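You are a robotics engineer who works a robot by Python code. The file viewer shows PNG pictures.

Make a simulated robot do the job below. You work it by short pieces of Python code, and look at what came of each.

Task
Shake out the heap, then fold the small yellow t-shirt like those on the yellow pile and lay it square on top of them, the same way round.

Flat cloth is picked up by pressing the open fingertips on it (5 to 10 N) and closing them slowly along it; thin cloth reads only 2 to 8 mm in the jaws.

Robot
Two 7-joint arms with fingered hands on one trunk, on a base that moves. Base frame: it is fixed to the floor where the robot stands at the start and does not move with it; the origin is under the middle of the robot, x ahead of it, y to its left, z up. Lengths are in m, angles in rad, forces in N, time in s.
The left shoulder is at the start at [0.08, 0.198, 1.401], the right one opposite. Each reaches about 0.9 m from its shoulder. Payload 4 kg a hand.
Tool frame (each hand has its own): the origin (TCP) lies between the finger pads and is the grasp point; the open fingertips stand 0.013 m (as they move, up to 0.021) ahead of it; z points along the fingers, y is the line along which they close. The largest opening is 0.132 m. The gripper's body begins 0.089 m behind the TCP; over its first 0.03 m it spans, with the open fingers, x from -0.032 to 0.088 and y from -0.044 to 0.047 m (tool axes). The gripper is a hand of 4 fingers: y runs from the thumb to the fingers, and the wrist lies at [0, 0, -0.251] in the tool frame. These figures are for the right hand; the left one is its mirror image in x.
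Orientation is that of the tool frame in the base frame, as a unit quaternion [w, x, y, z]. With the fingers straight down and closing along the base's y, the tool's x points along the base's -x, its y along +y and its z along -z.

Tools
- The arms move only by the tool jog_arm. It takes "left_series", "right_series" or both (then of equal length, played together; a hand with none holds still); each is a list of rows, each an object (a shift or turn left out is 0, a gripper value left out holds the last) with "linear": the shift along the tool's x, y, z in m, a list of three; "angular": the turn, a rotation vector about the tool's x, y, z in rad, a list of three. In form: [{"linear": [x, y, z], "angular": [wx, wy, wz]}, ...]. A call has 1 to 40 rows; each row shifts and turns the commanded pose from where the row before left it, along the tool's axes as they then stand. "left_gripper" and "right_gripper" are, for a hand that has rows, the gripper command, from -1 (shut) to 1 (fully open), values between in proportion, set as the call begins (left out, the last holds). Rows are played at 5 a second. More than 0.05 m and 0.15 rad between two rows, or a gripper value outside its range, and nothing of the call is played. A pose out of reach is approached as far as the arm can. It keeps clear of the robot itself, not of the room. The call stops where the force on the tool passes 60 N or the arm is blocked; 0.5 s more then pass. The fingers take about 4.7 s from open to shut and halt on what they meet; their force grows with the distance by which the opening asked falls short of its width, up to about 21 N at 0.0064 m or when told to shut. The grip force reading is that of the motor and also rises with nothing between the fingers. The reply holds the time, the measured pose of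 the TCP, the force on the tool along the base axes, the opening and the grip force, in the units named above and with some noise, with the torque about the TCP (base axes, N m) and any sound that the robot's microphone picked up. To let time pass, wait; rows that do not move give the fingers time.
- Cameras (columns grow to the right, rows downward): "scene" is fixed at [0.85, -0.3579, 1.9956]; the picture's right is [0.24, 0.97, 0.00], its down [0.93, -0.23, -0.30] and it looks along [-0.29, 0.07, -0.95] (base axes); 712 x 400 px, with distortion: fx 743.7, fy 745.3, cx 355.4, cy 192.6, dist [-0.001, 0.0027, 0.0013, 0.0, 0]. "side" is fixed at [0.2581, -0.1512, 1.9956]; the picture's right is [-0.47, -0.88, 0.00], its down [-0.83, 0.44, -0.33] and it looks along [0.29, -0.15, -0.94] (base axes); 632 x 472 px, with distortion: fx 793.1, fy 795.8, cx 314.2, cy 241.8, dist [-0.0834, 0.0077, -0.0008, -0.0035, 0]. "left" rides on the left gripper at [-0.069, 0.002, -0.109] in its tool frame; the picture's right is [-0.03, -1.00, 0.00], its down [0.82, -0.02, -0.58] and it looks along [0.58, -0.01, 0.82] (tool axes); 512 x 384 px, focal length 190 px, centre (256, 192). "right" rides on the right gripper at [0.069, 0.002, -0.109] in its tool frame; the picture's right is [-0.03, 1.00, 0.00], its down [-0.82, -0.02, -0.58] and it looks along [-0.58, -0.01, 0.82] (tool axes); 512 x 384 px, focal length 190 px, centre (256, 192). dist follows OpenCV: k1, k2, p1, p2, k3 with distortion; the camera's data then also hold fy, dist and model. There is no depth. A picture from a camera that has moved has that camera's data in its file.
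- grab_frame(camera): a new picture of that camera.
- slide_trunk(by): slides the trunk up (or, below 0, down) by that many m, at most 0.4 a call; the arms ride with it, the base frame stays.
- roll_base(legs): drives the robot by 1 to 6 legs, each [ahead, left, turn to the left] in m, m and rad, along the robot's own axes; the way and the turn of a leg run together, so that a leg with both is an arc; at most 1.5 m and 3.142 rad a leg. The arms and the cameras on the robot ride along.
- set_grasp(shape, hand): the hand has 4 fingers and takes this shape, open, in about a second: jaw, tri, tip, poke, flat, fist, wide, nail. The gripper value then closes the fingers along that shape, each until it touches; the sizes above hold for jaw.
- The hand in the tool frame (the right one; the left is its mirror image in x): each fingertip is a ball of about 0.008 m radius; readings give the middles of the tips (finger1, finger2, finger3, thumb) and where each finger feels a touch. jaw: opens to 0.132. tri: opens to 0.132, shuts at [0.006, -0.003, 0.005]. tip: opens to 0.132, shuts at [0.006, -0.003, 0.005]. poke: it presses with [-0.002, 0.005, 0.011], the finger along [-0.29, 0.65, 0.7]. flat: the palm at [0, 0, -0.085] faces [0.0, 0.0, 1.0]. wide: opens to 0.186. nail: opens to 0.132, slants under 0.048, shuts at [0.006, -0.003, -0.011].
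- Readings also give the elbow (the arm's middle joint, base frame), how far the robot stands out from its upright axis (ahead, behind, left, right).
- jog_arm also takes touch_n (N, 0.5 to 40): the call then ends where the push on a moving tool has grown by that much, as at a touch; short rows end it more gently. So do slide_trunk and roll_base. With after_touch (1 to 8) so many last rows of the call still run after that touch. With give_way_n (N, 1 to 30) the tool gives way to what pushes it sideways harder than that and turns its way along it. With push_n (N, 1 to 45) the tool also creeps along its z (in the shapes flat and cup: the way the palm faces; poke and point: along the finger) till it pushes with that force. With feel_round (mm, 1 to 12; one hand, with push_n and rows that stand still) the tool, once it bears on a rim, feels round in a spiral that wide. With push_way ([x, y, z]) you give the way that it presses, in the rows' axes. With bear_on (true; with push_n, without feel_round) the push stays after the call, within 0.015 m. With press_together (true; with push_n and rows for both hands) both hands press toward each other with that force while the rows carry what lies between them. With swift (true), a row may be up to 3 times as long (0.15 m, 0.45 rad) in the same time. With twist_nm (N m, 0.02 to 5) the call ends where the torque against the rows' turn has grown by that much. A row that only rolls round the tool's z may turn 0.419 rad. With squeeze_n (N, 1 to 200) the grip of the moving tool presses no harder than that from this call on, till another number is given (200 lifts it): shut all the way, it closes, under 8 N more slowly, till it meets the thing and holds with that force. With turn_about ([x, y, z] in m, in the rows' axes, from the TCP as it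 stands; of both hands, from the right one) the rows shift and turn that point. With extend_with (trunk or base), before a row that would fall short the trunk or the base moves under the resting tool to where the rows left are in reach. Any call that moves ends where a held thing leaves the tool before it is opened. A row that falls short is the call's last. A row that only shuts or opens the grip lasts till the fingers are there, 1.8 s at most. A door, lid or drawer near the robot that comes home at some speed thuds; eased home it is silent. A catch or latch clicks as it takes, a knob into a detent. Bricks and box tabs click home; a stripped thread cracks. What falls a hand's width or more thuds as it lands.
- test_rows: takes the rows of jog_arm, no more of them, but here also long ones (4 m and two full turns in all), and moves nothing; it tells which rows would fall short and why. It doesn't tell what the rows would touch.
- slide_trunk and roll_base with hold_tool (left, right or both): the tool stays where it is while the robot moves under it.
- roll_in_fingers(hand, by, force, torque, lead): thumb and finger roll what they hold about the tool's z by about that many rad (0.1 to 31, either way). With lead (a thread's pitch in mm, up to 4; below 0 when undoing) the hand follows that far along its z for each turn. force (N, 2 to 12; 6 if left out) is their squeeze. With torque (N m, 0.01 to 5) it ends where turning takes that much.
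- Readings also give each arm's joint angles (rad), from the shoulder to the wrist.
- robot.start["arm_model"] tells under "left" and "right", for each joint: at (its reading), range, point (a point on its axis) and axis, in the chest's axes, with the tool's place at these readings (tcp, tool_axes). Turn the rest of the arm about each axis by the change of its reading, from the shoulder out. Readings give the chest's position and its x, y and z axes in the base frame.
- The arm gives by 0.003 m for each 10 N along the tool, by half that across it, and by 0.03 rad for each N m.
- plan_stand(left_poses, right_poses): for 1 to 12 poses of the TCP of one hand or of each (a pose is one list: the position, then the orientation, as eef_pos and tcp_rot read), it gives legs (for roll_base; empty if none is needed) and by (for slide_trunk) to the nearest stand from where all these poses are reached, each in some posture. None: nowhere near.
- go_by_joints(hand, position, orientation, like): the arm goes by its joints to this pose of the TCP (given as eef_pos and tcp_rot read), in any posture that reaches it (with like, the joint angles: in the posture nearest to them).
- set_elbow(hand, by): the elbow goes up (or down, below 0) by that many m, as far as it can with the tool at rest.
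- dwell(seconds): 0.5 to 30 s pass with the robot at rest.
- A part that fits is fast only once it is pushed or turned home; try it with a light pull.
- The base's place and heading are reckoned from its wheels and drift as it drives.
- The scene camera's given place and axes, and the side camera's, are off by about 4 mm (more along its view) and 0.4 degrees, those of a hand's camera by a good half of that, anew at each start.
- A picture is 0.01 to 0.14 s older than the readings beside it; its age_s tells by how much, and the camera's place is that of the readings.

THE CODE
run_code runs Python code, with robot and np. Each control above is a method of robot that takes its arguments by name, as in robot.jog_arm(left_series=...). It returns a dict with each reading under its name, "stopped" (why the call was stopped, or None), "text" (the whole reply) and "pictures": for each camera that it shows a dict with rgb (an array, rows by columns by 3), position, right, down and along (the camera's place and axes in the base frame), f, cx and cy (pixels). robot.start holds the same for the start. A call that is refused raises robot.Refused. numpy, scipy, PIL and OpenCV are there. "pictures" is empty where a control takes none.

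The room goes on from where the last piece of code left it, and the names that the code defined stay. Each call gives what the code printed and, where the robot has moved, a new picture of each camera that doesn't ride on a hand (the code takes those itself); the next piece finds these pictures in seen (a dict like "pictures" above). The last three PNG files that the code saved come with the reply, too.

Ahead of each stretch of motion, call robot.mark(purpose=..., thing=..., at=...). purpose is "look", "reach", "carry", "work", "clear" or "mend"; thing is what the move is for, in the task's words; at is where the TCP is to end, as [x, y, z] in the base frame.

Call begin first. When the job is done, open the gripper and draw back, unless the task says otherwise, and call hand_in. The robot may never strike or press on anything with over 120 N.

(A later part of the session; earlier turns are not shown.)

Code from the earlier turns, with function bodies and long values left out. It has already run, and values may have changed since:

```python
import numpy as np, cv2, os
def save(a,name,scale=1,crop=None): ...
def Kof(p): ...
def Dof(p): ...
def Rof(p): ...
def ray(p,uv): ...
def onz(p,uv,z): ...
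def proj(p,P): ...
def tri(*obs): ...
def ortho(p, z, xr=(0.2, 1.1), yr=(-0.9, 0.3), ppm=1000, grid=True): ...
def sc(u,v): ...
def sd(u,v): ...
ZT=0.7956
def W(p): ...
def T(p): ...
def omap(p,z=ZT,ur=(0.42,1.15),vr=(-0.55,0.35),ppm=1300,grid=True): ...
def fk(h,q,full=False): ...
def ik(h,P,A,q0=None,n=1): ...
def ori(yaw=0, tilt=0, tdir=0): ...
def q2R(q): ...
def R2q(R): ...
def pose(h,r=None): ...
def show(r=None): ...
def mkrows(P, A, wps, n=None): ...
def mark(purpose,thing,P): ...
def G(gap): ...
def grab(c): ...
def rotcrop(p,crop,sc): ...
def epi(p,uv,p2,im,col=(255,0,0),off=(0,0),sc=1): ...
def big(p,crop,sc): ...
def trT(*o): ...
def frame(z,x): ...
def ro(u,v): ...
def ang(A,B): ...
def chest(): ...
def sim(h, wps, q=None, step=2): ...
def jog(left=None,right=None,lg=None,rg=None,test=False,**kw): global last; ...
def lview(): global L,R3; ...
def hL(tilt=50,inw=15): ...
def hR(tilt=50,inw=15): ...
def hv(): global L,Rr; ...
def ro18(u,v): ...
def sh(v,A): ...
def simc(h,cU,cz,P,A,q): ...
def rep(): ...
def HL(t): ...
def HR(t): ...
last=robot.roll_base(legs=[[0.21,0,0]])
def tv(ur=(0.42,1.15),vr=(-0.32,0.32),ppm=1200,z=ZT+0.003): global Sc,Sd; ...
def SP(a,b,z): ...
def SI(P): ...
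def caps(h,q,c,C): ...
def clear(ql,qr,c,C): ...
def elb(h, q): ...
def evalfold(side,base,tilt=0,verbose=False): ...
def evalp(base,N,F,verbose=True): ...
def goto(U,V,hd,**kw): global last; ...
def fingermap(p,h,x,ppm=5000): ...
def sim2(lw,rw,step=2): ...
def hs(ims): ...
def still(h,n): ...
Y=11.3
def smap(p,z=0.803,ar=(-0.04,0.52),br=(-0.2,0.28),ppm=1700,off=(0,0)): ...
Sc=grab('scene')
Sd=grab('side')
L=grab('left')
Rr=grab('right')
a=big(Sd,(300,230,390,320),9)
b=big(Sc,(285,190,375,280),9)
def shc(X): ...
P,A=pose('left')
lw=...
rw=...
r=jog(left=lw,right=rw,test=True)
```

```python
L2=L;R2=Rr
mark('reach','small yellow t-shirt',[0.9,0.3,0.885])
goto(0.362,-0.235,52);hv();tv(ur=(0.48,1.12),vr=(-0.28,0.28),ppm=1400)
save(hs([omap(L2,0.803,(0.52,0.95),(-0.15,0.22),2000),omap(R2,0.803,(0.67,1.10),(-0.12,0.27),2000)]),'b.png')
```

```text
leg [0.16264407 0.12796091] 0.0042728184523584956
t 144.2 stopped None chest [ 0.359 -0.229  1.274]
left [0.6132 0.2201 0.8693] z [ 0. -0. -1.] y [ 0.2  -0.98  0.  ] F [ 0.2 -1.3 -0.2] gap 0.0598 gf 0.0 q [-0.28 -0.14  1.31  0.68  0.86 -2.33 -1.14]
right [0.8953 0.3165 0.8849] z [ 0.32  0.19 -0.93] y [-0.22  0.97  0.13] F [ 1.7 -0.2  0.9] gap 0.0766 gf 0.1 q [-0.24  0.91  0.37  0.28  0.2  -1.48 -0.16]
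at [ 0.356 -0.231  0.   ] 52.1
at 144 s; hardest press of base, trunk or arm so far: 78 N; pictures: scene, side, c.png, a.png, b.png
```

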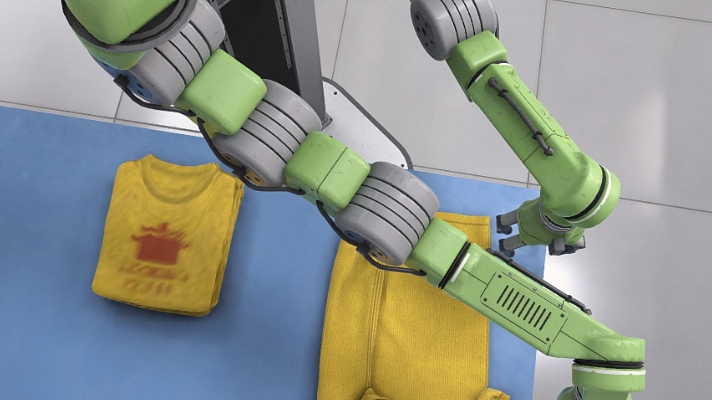

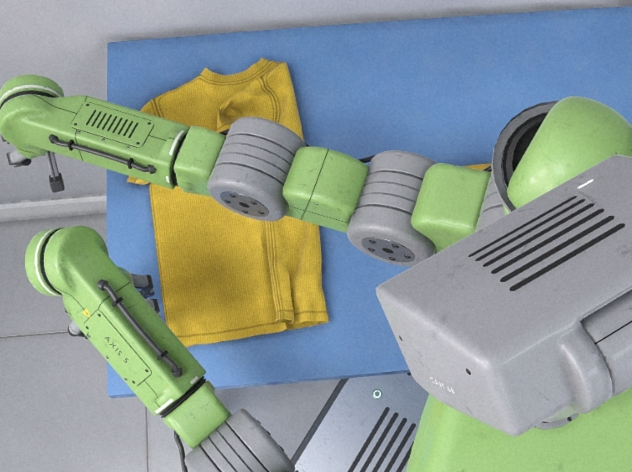

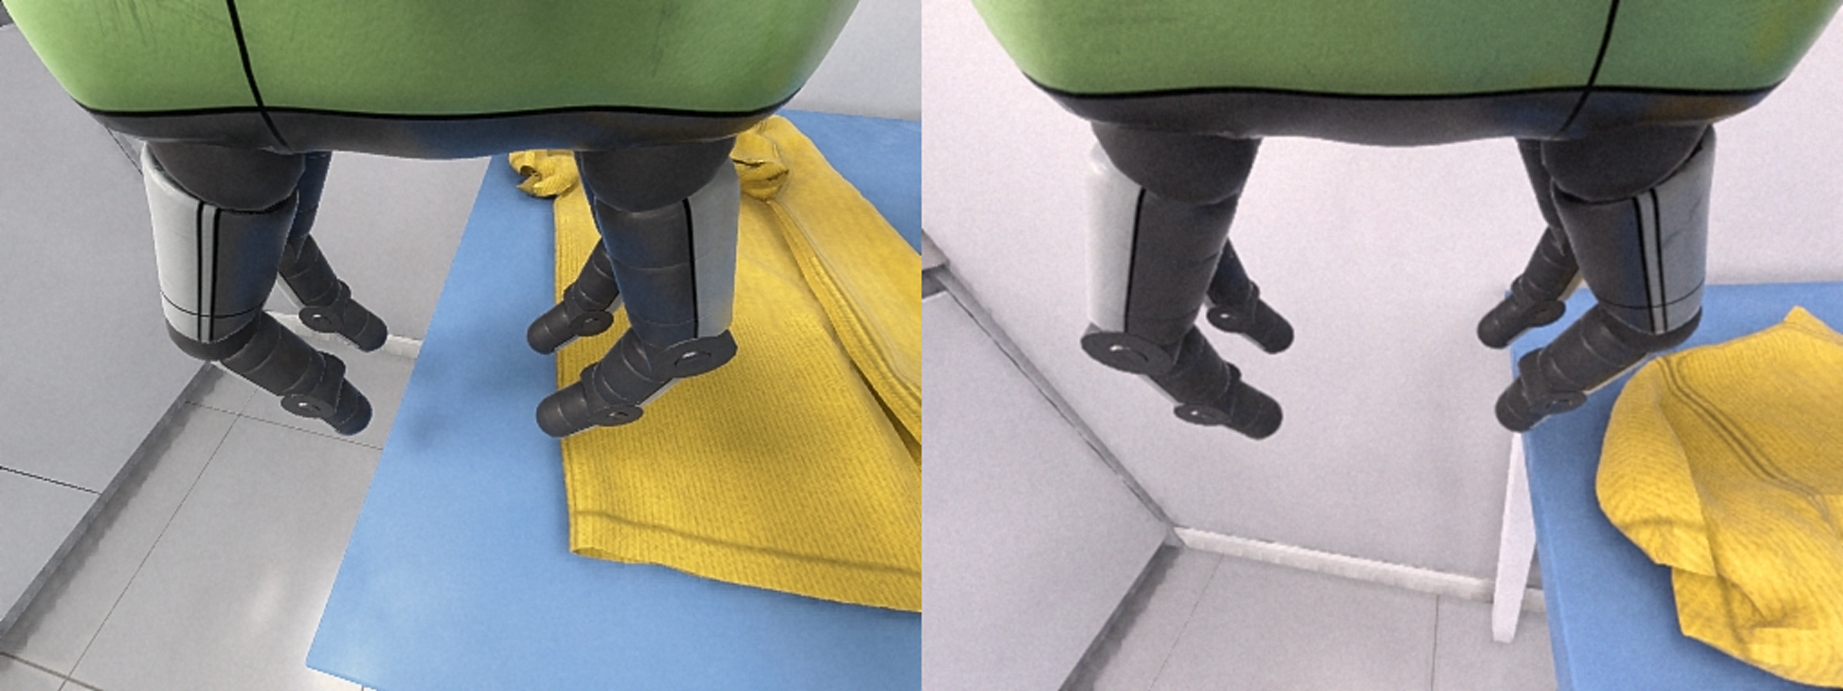

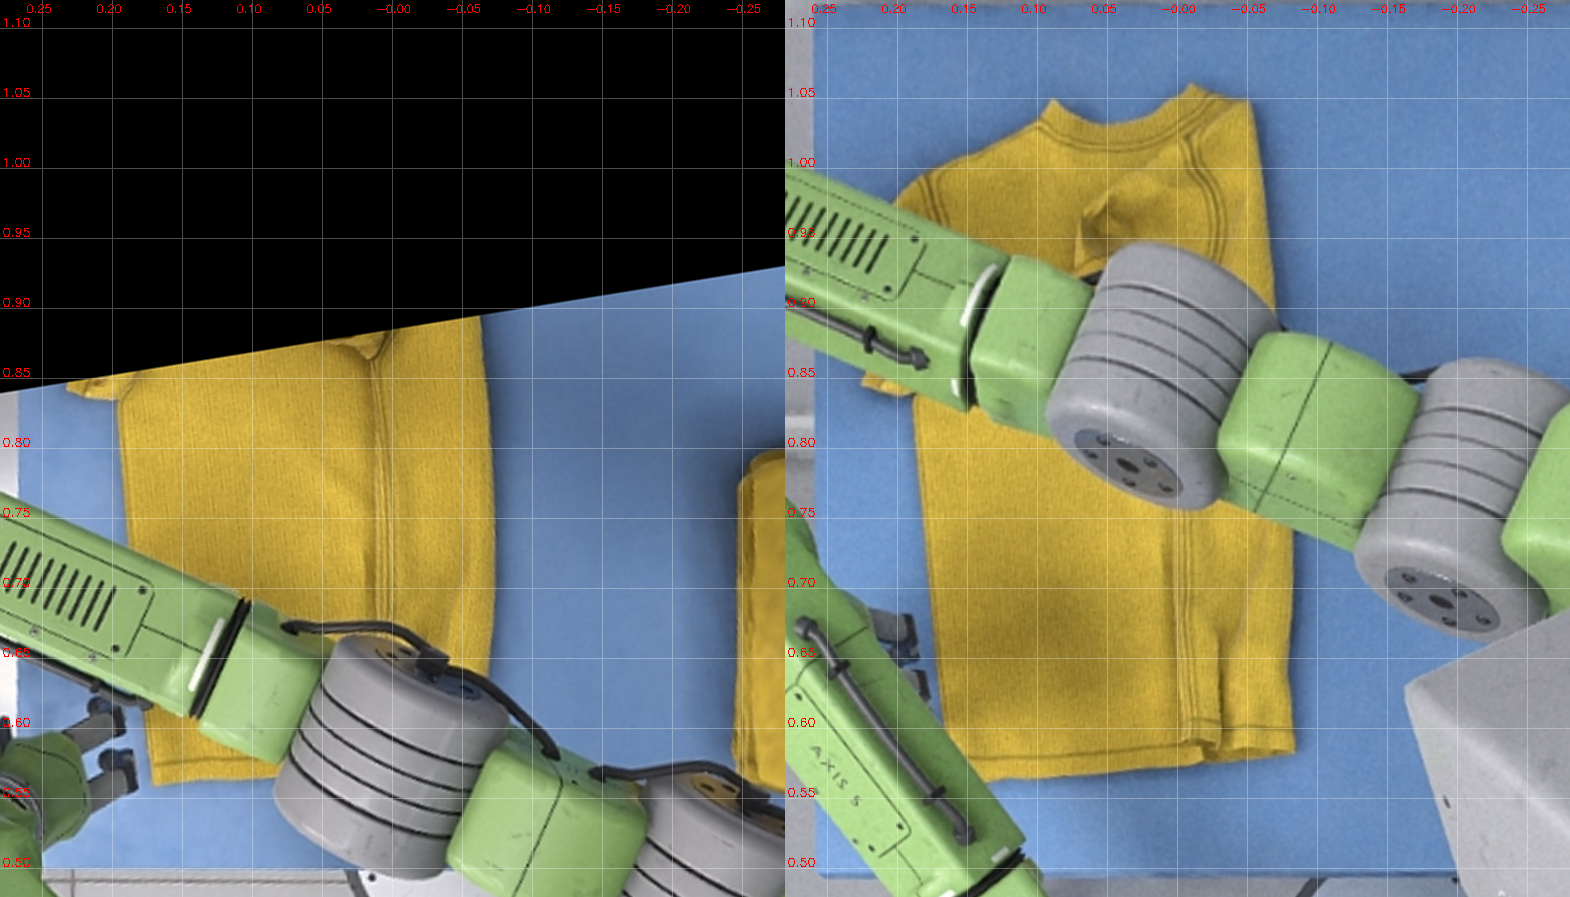

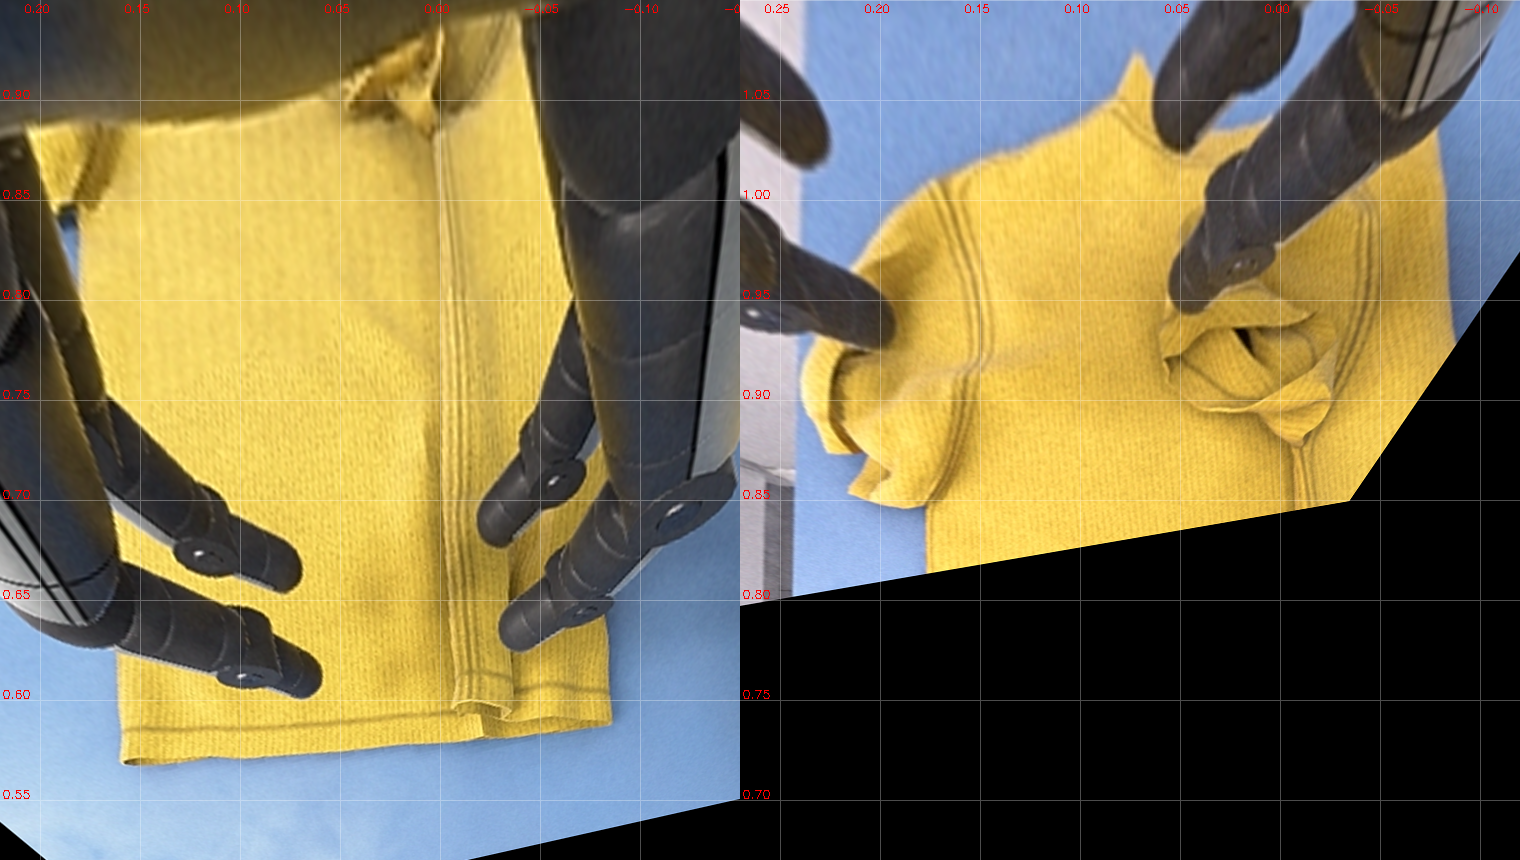

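```python
save(hs([omap(L,0.802,(0.48,0.78),(0.0,0.30),2700),omap(Rr,0.815,(0.80,1.10),(0.0,0.30),2700)]),'a.png')
save(hs([rotcrop(Rr,(350,160,512,384),4),rotcrop(R2,(120,180,260,340),5.6)]),'b.png')
print('corner',T(onz(L,ro18(307,664),ZT)),'hem',T(onz(L,ro18(572,551),0.801)))
```

```text
corner [0.50792561 0.25841308 0.7956    ] hem [0.56934238 0.15939314 0.801     ]
at 144 s; hardest press of base, trunk or arm so far: 78 N; pictures: a.png, b.png
```

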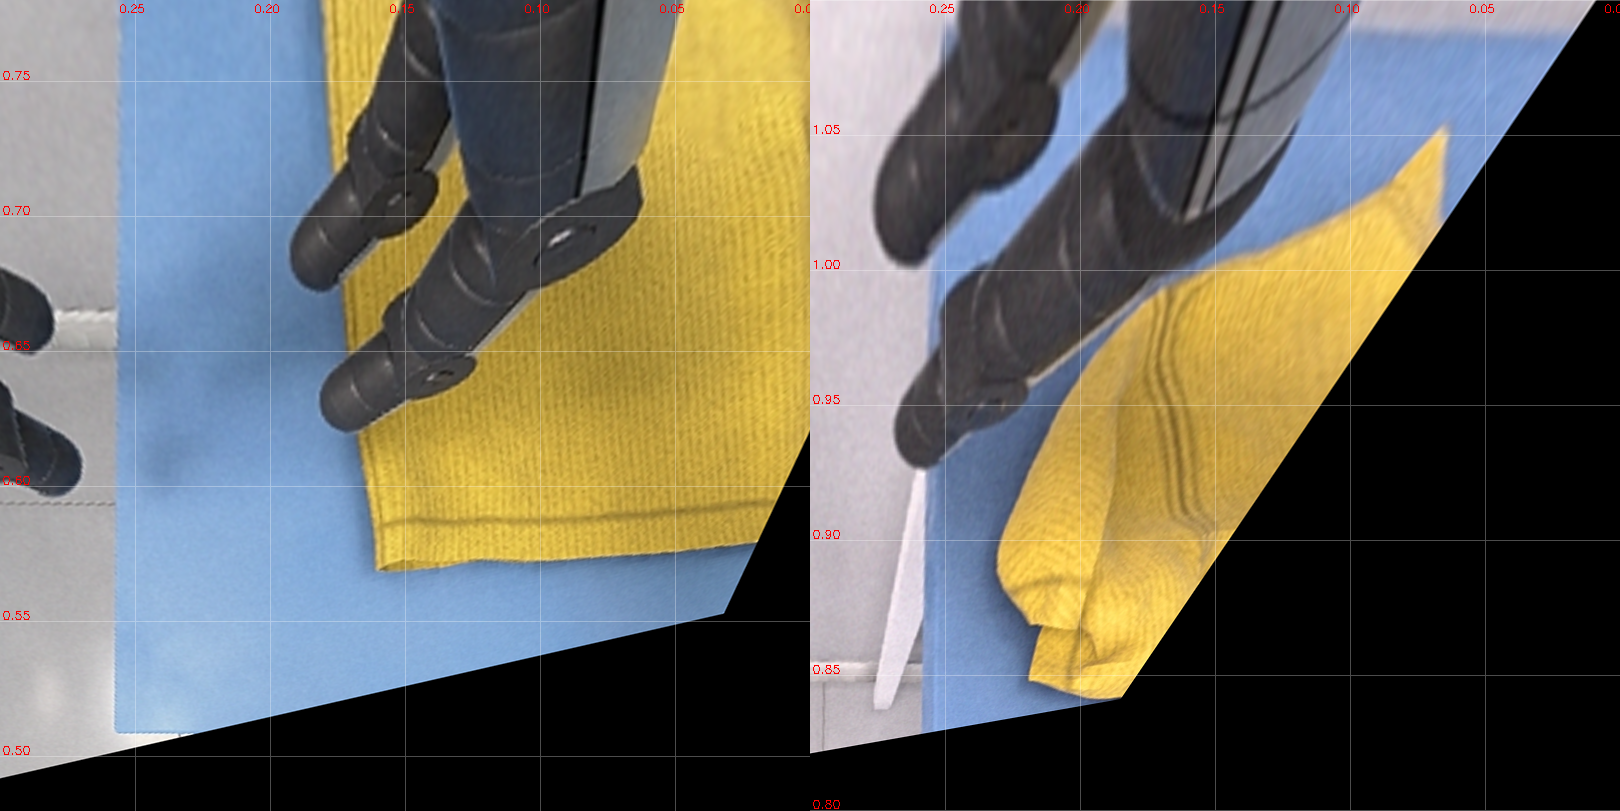

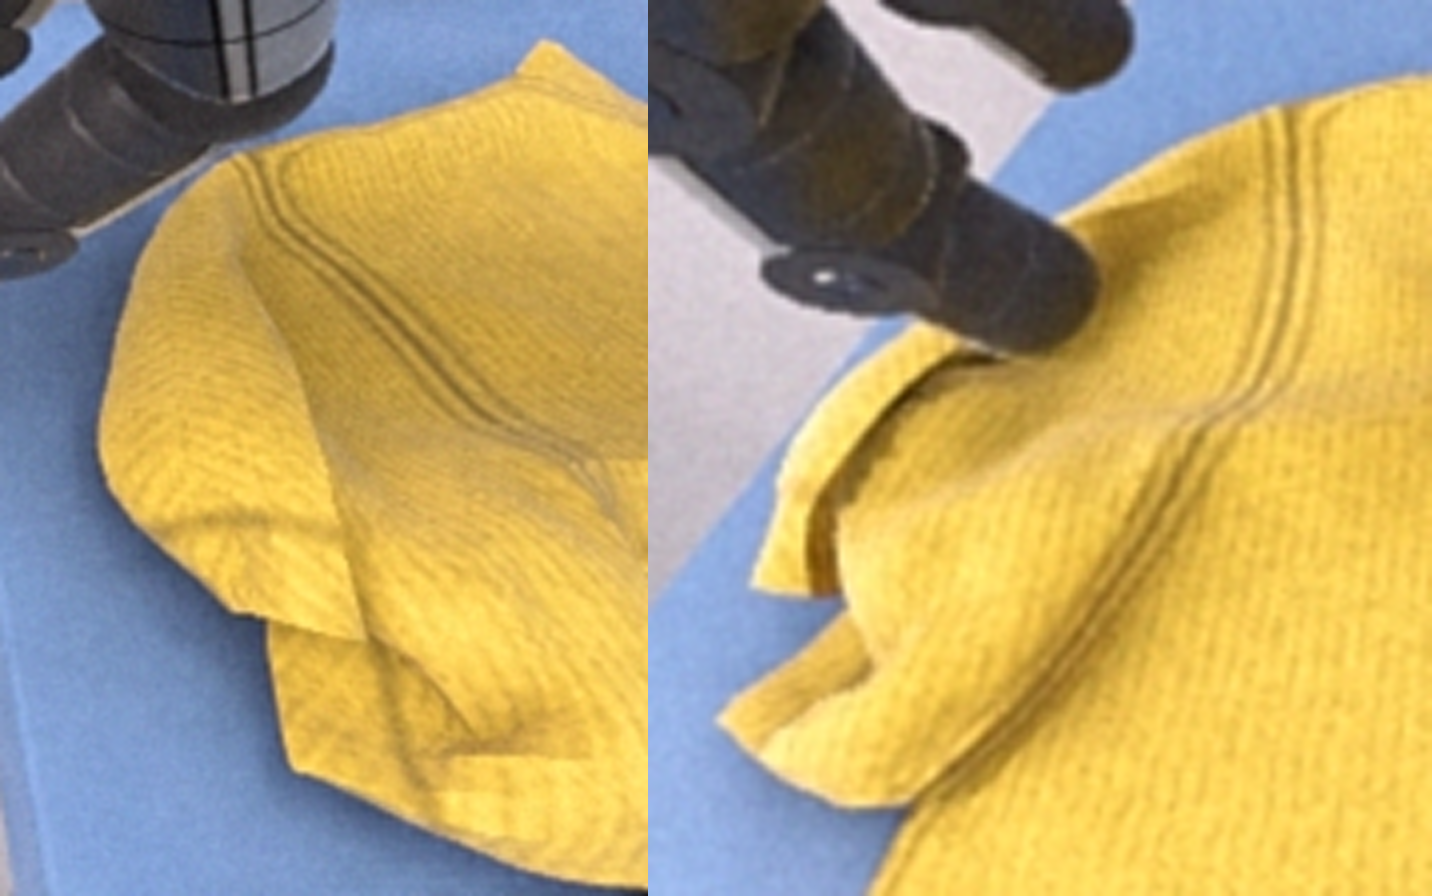

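```python
SO=np.array([0.579,-0.009]);SA=np.radians(4.8);Y=5.5
bv=np.array([-np.sin(SA),np.cos(SA),0]);av=np.array([np.cos(SA),np.sin(SA),0])
print(SI([0.569,0.159]),SI([0.625,0.166]),SI([0.75,0.178]),SI([0.888,0.212]))
pl=SP(0.04,0.152,0.819);pr=np.array([0.89,0.208,0.875])
lw=[(pl+[0,0.005,0.04],ori(Y+180),5),(pl+[0,0,0.012],ori(Y+180),3)];rw=[(pr+[0,0.02,0.005],ori(Y,6,Y+20),5),(pr,ori(Y),3)]
sim2(lw,rw)
r=jog(left=lw,right=rw,test=True)
if 'every row is in reach' in r['text']:
    mark('reach','small yellow t-shirt',pr)
    jog(left=lw,right=rw,lg=G(0.034),rg=G(0.036));R2=Rr;hv()
    save(hs([omap(L,0.802,(0.53,0.73),(0.05,0.25),3000),omap(Rr,0.822,(0.80,1.0),(0.1,0.30),3000),omap(R2,0.822,(0.80,1.0),(0.1,0.30),3000)]),'a.png')
```

```text
[0.00409295 0.16824758] [0.06048229 0.17053707] [0.18604804 0.17203525] [0.3264091  0.19436847]
clear 0.063 zmin 0.98 | l e0.000 [-0.41 -0.36  1.4   0.81  0.86 -2.34 -1.11] el[0.02 0.22] r0.02 m0.014 | r e0.000 [-0.12  0.73  0.7   0.16  0.51 -1.81 -0.07] el[0.19 0.18] r0.06 m0.018
clear 0.088 zmin 0.95 | l e0.000 [-0.42 -0.36  1.32  0.83  0.81 -2.25 -1.16] el[0.02 0.22] r0.00 m0.009 | r e0.000 [-0.07  0.79  0.65  0.1   0.6  -1.87 -0.08] el[0.2  0.19] r0.03 m0.007
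every row is in reach
t 146.9 stopped None chest [ 0.359 -0.231  1.271]
left [0.6066 0.1447 0.8316] z [-0.  0. -1.] y [ 0.1 -1.  -0. ] F [-0.9  0.4 -0.5] gap 0.0345 gf 0.0 q [-0.42 -0.39  1.38  0.79  0.79 -2.23 -1.18]
right [0.8905 0.2073 0.8756] z [ 0.  0. -1.] y [-0.1  1.   0. ] F [1.6 0.4 0.3] gap 0.0347 gf 0.1 q [-0.08  0.75  0.6   0.28  0.65 -1.98 -0.03]
at 147 s; hardest press of base, trunk or arm so far: 78 N; pictures: scene, side, c.png, a.png
```

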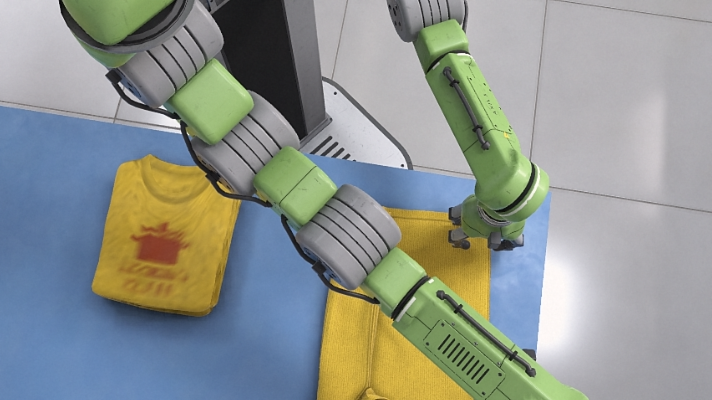

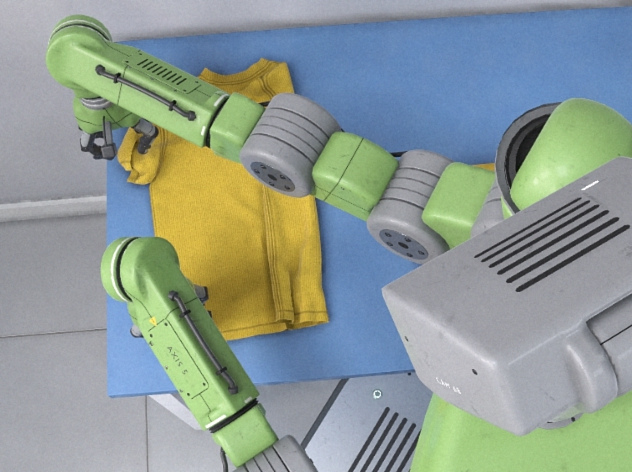

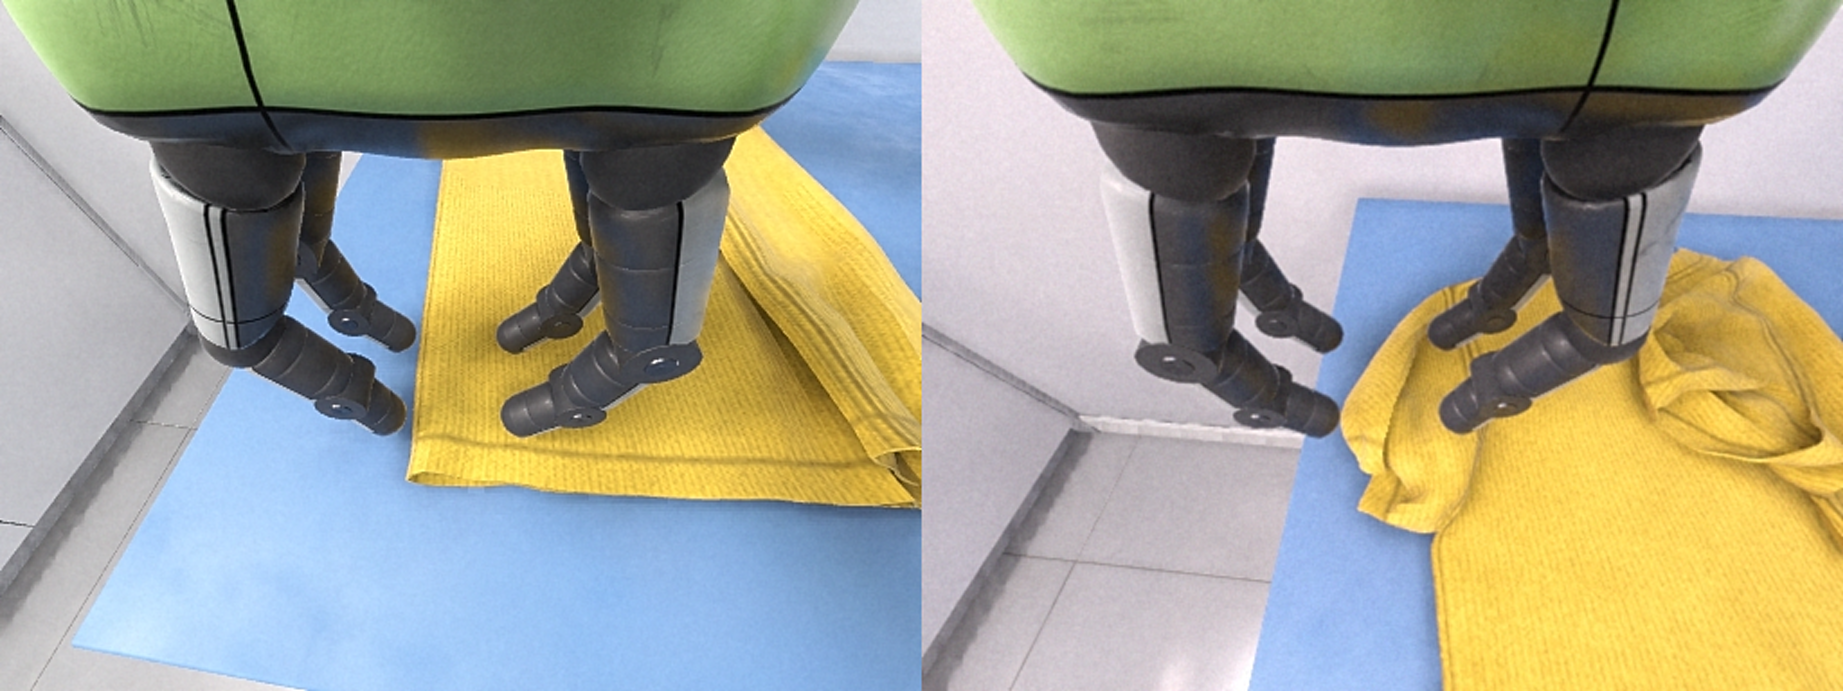

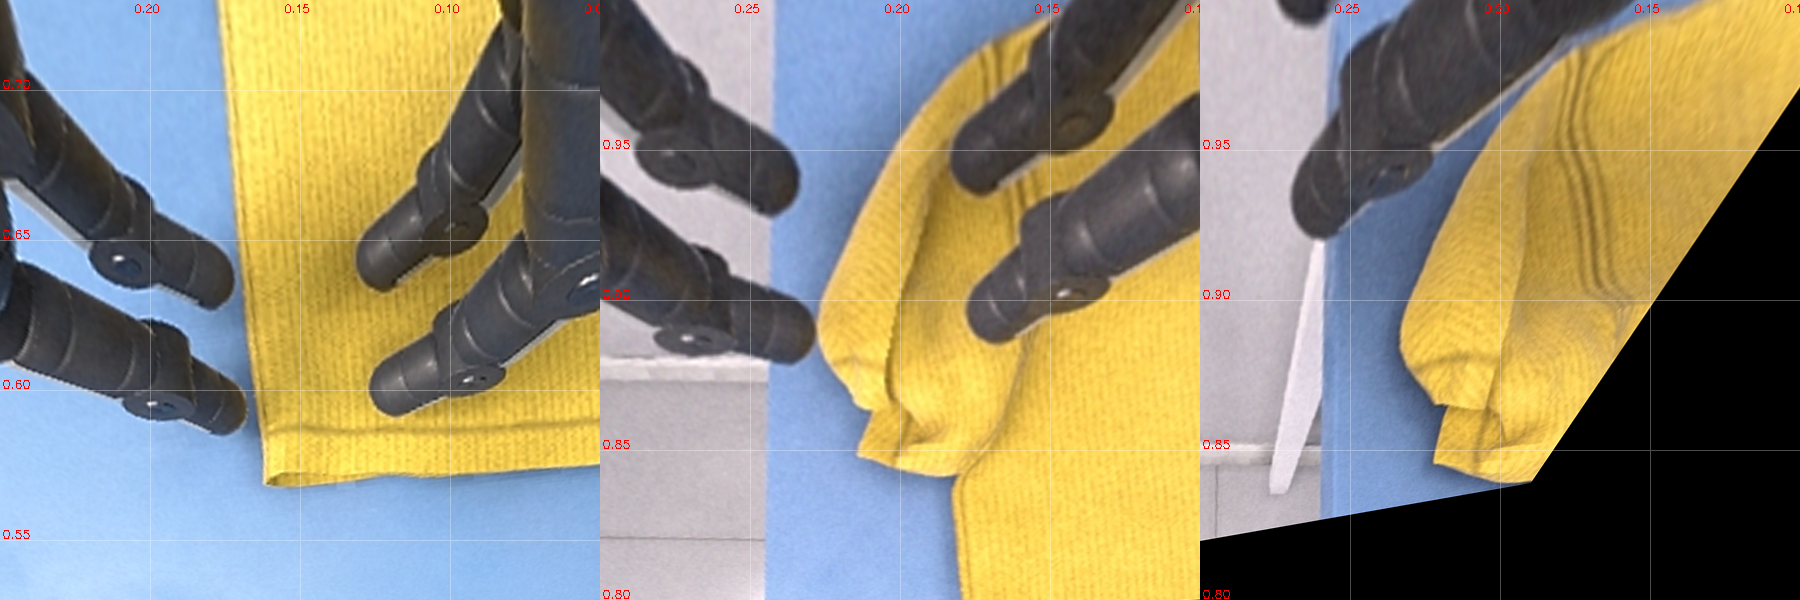

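```python
pl=SP(0.04,0.151,0.8165);pr=np.array([0.893,0.216,0.819])
jog(left=[(pl,None,4)],right=[(pr,None,4)])
jog(left=still('left',4),right=still('right',4),push_n=7,bear_on=True)
P,_=pose('left')
jog(left=[(P-0.013*bv,None,7),(P-0.013*bv,None,5)],right=still('right',12),lg=-1,rg=-1,push_n=7)
print(last['left_fingertips'],last['right_fingertips']);hv()
```

```text
t 148.1 stopped None chest [ 0.359 -0.23   1.271]
left [0.6063 0.145  0.8163] z [ 0.  0. -1.] y [ 0.1 -1.  -0. ] F [-1.2 -1.   0.4] gap 0.0345 gf 0.0 q [-0.42 -0.38  1.34  0.8   0.76 -2.18 -1.2 ]
right [0.8928 0.2159 0.8189] z [ 0.  0. -1.] y [-0.1  1.   0. ] F [ 0.8 -0.2 -0.1] gap 0.0347 gf 0.1 q [-0.08  0.92  0.28  0.27  0.54 -1.76 -0.13]
t 149.5 stopped None chest [ 0.358 -0.232  1.272]
left [0.6064 0.1445 0.8152] z [ 0. -0. -1.] y [ 0.1 -1.   0. ] F [-1.3 -1.5  7.8] gap 0.0347 gf 0.1 q [-0.41 -0.37  1.33  0.79  0.77 -2.17 -1.21]
right [0.8929 0.2158 0.8151] z [ 0. -0. -1.] y [-0.1  1.  -0. ] F [ 0.4 -1.5  6.6] gap 0.0368 gf 0.0 q [-0.08  0.96  0.21  0.26  0.52 -1.72 -0.14]
t 152.5 stopped None chest [ 0.358 -0.232  1.272]
left [0.6077 0.1321 0.8159] z [ 0.    0.01 -1.  ] y [ 0.1 -1.  -0. ] F [-3.   0.   7.7] gap 0.0 gf 21.8 q [-0.44 -0.4   1.35  0.81  0.76 -2.17 -1.18]
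right [0.893  0.2164 0.8159] z [ 0.01  0.   -1.  ] y [-0.1  1.   0. ] F [ 0.4 -0.3  6.4] gap 0.0 gf 21.2 q [-0.08  0.95  0.23  0.26  0.53 -1.73 -0.14]
[[-0.0178, 0.0095, 0.0048], [0.0173, 0.008, 0.0056], [0.0183, -0.0077, 0.0061], [-0.0188, -0.0055, 0.0058]] [[0.0178, 0.006, 0.0062], [-0.0182, 0.0061, 0.0063], [-0.0182, -0.0093, 0.0055], [0.0178, -0.0103, 0.0048]]
at 153 s; hardest press of base, trunk or arm so far: 78 N; pictures: scene, side, c.png
```

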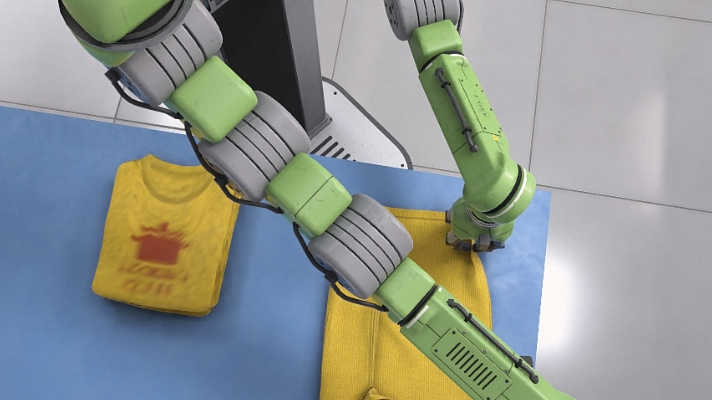

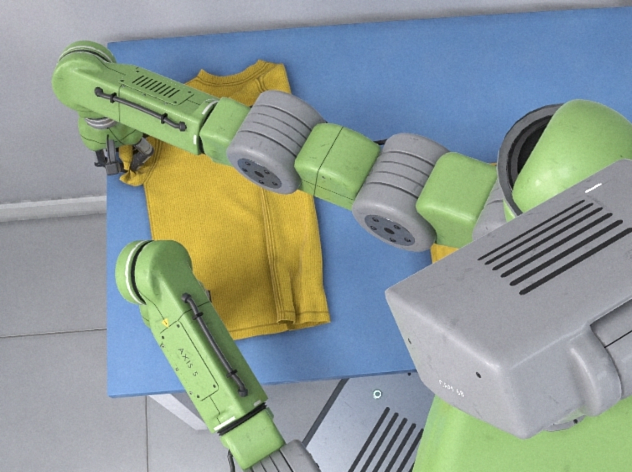

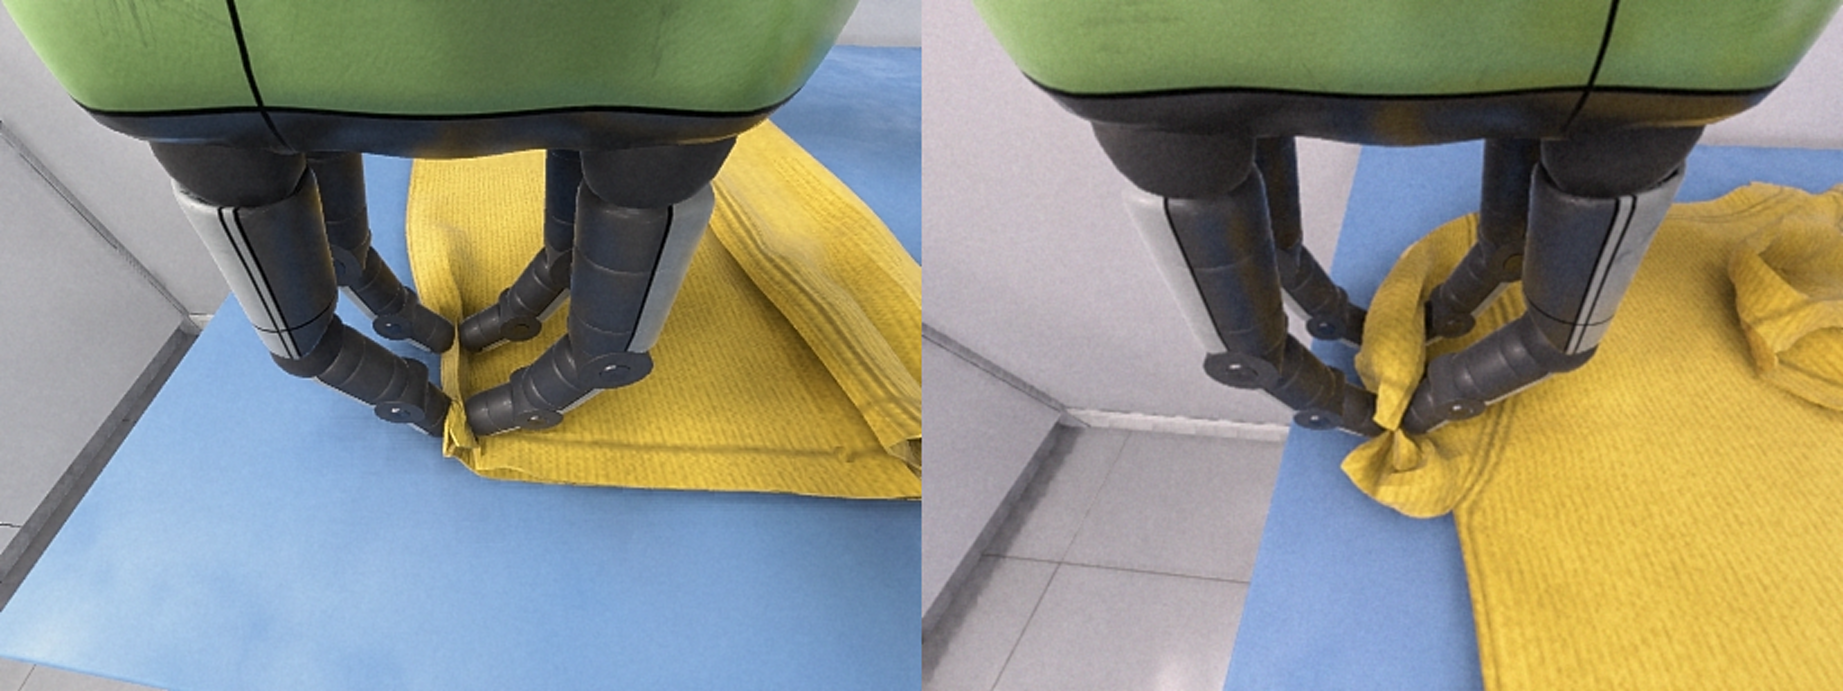

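```python
print(SI(pose('left')[0]),SI(pose('right')[0]))
lw=[(SP(0.04,0.13,0.845),ori(Y+180,2,Y+90),3),(SP(0.04,0.095,0.862),ori(Y+180,8,Y+90),4),(SP(0.04,0.062,0.85),ori(Y+180,13,Y+90),4),(SP(0.04,0.046,0.829),ori(Y+180,16,Y+90),3)]
rw=[(SP(0.335,0.186,0.868),ori(Y,3,Y+90),3),(SP(0.34,0.11,0.905),ori(Y,12,Y+90),4),(SP(0.343,0.04,0.885),ori(Y,20,Y+90),4),(SP(0.343,0.006,0.852),ori(Y,25,Y+90),3)]
sim2(lw,rw)
r=jog(left=lw,right=rw,test=True)
```

```text
[0.0404072 0.1381847] [0.33172218 0.19833986]
clear 0.074 zmin 0.97 | l e0.000 [-0.48 -0.43  1.43  0.8   0.78 -2.26 -1.1 ] el[0.02 0.23] r0.01 m0.010 | r e0.000 [-0.05  0.72  0.59  0.33  0.67 -1.94 -0.08] el[0.19 0.19] r0.02 m0.018
clear 0.077 zmin 0.97 | l e0.000 [-0.64 -0.52  1.5   0.86  0.69 -2.29 -0.95] el[0.01 0.25] r0.03 m0.010 | r e0.000 [ 0.11  0.22  1.07  0.58  0.91 -2.15 -0.08] el[0.11 0.2 ] r0.04 m0.021
clear 0.080 zmin 0.97 | l e0.000 [-0.78 -0.55  1.48  0.88  0.58 -2.26 -0.85] el[0.02 0.26] r0.02 m0.009 | r e0.000 [ 0.28 -0.09  1.17  0.81  1.03 -2.11 -0.25] el[0.06 0.19] r0.03 m0.018
clear 0.075 zmin 0.94 | l e0.000 [-0.86 -0.53  1.42  0.87  0.49 -2.2  -0.8 ] el[0.02 0.26] r0.02 m0.009 | r e0.000 [ 0.39 -0.2   1.12  0.91  1.07 -2.01 -0.41] el[0.05 0.18] r0.03 m0.016
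every row is in reach
at 154 s; hardest press of base, trunk or arm so far: 78 N; pictures: scene, side
```

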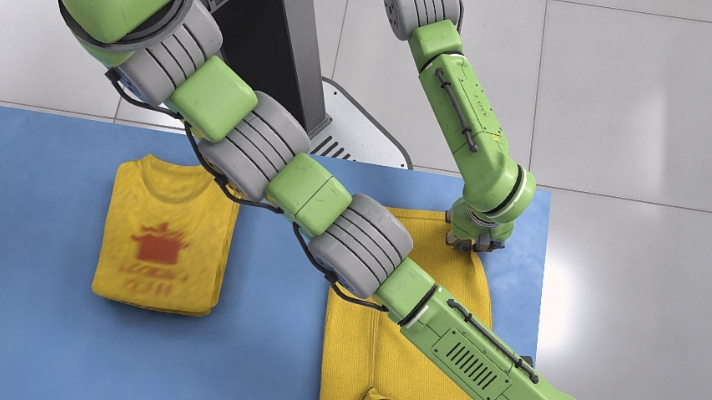

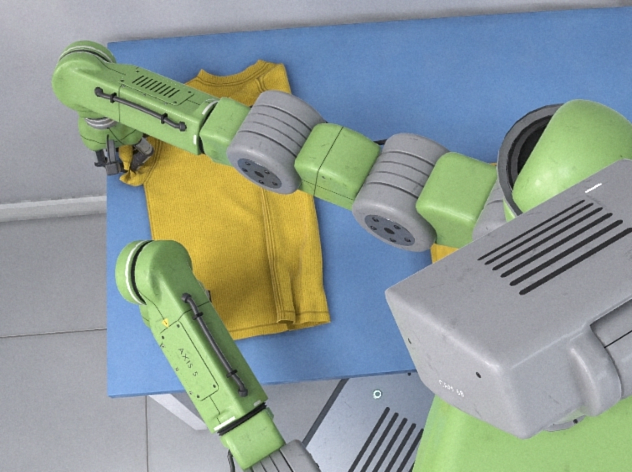

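```python
mark('work','small yellow t-shirt',rw[-1][0])
jog(left=lw,right=rw);hv();Sd=grab('side');Sc=grab('scene')
save(hs([smap(Sd,br=(-0.15,0.2),off=(0.01,-0.006),ppm=1500),smap(L,br=(-0.15,0.2),ppm=1500),smap(Rr,0.806,br=(-0.15,0.2),ppm=1500)]),'a.png')
```

```text
t 157.0 stopped None chest [ 0.359 -0.232  1.271]
left [0.6149 0.0388 0.8254] z [-0.03  0.27 -0.96] y [ 0.09 -0.96 -0.27] F [-0.8 -1.1 -0.5] gap 0.0 gf 20.7 q [-0.86 -0.55  1.43  0.87  0.49 -2.19 -0.81]
right [0.9201 0.0242 0.8482] z [-0.04  0.42 -0.91] y [-0.09  0.9   0.42] F [ 1.8  0.3 -0.2] gap 0.0 gf 20.8 q [ 0.39 -0.25  1.23  0.82  1.03 -1.96 -0.46]
at 158 s; hardest press of base, trunk or arm so far: 78 N; pictures: scene, side, c.png, a.png
```

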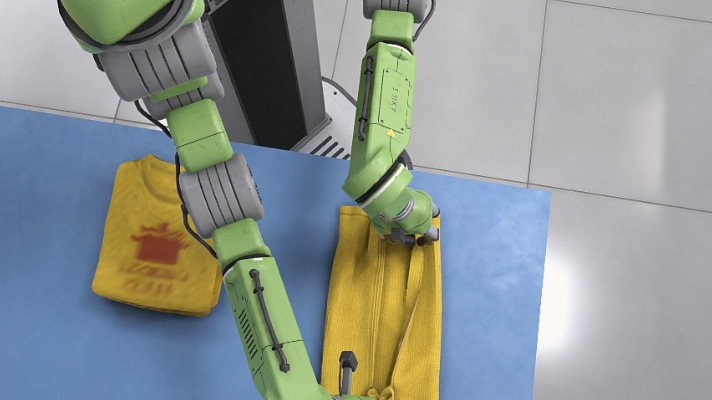

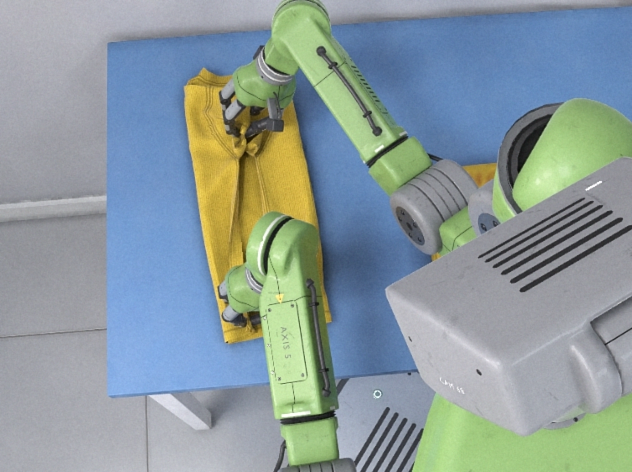

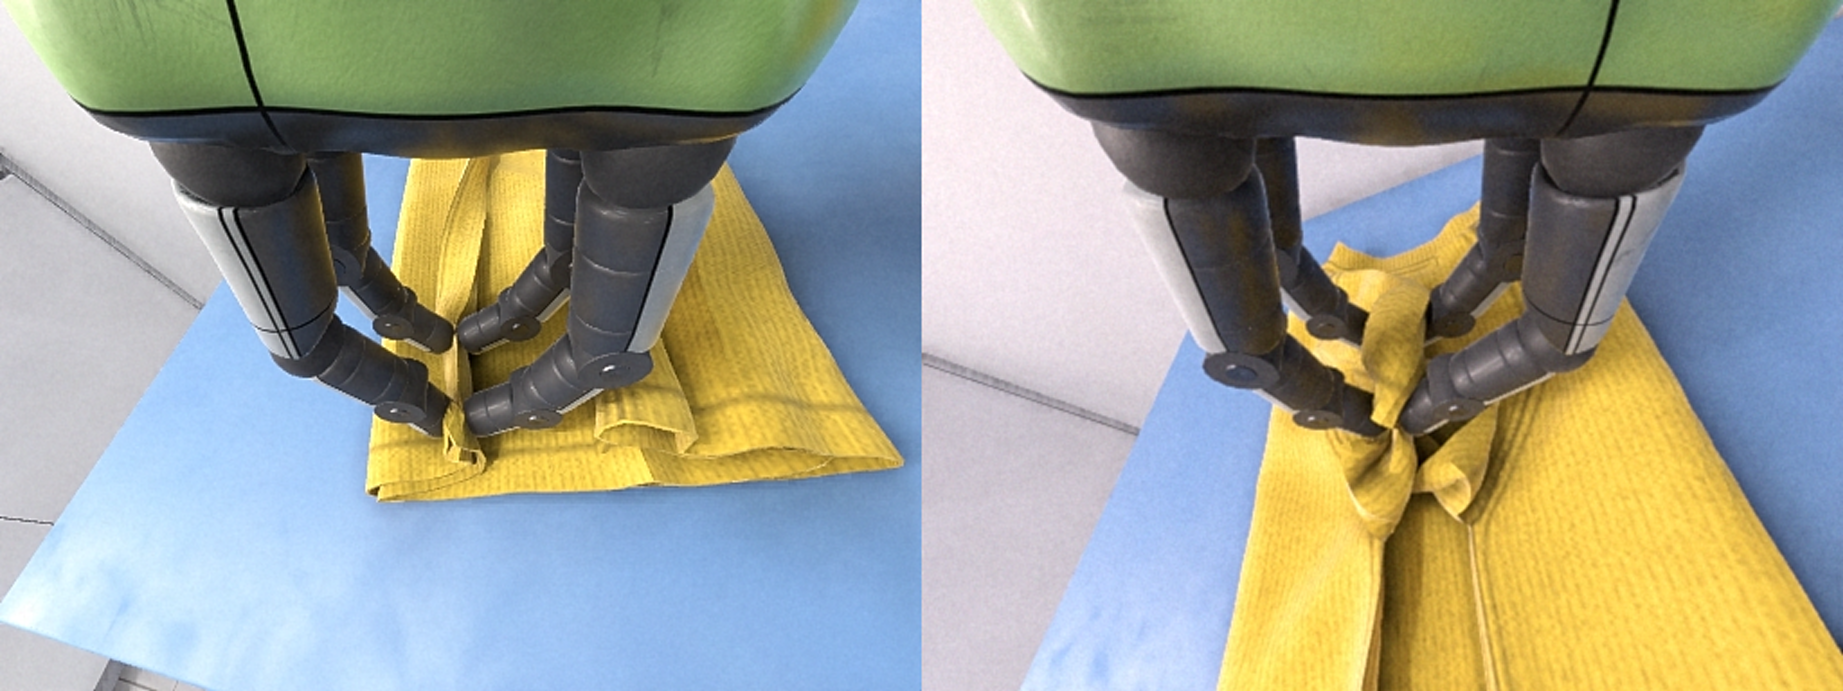

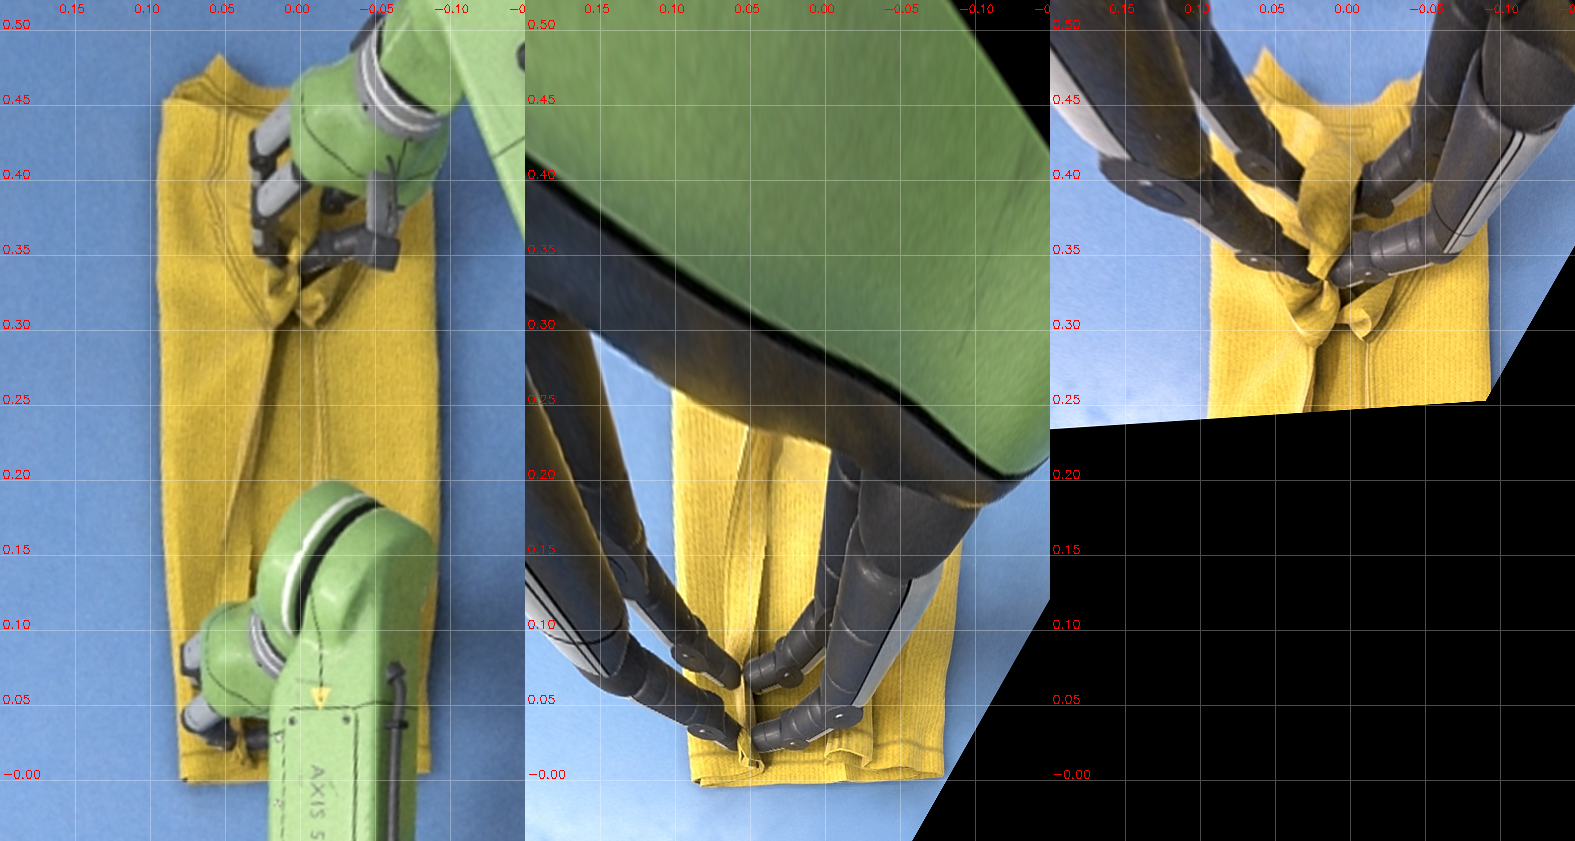

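```python
mark('clear','small yellow t-shirt',pose('right')[0]+[0,0,0.06])
jog(left=still('left',1),right=still('right',1),lg=G(0.03),rg=G(0.04))
Pl,Al=pose('left');Pr,Ar=pose('right')
jog(left=[(Pl-0.012*bv+[0,0,0.025],None,2),(Pl+[0,0,0.08],ori(Y+175,5,Y+90),3)],right=[(Pr-0.02*bv+[0,0,0.02],None,2),(Pr-0.03*bv+[0,0,0.075],ori(Y+10,15,Y+90),3)])
hv();Sd=grab('side');Sc=grab('scene')
save(hs([smap(Sd,br=(-0.15,0.2),off=(0.01,-0.006),ppm=1500),smap(L,br=(-0.15,0.2),ppm=1500),smap(Rr,0.806,br=(-0.15,0.2),ppm=1500)]),'a.png')
```

```text
t 159.1 stopped None chest [ 0.359 -0.232  1.271]
left [0.6143 0.0387 0.8249] z [-0.03  0.27 -0.96] y [ 0.09 -0.96 -0.27] F [-0.6 -1.4 -0.7] gap 0.0306 gf 0.1 q [-0.86 -0.55  1.43  0.87  0.49 -2.19 -0.81]
right [0.9203 0.024  0.8482] z [-0.04  0.42 -0.91] y [-0.09  0.9   0.42] F [ 1.1 -0.8 -0.3] gap 0.0281 gf 4.3 q [ 0.39 -0.25  1.23  0.82  1.03 -1.96 -0.46]
t 160.7 stopped stopped in row 5 (right hand): the held thing left the tool; the commanded pose is now the measured one chest [ 0.359 -0.233  1.272]
left [0.615  0.0345 0.8874] z [-0.01  0.15 -0.99] y [ 0.04 -0.99 -0.15] F [-0.5 -1.3  0.3] gap 0.0304 gf 0.1 q [-0.79 -0.55  1.51  0.96  0.81 -2.48 -0.74]
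right [ 0.9223 -0.0027  0.9057] z [-0.04  0.31 -0.95] y [-0.21  0.93  0.31] F [ 1.1 -0.2  0. ] gap 0.0398 gf 0.1 q [ 0.39 -0.26  1.4   0.79  1.1  -2.24 -0.38]
at 161 s; hardest press of base, trunk or arm so far: 78 N; pictures: scene, side, c.png, a.png
```

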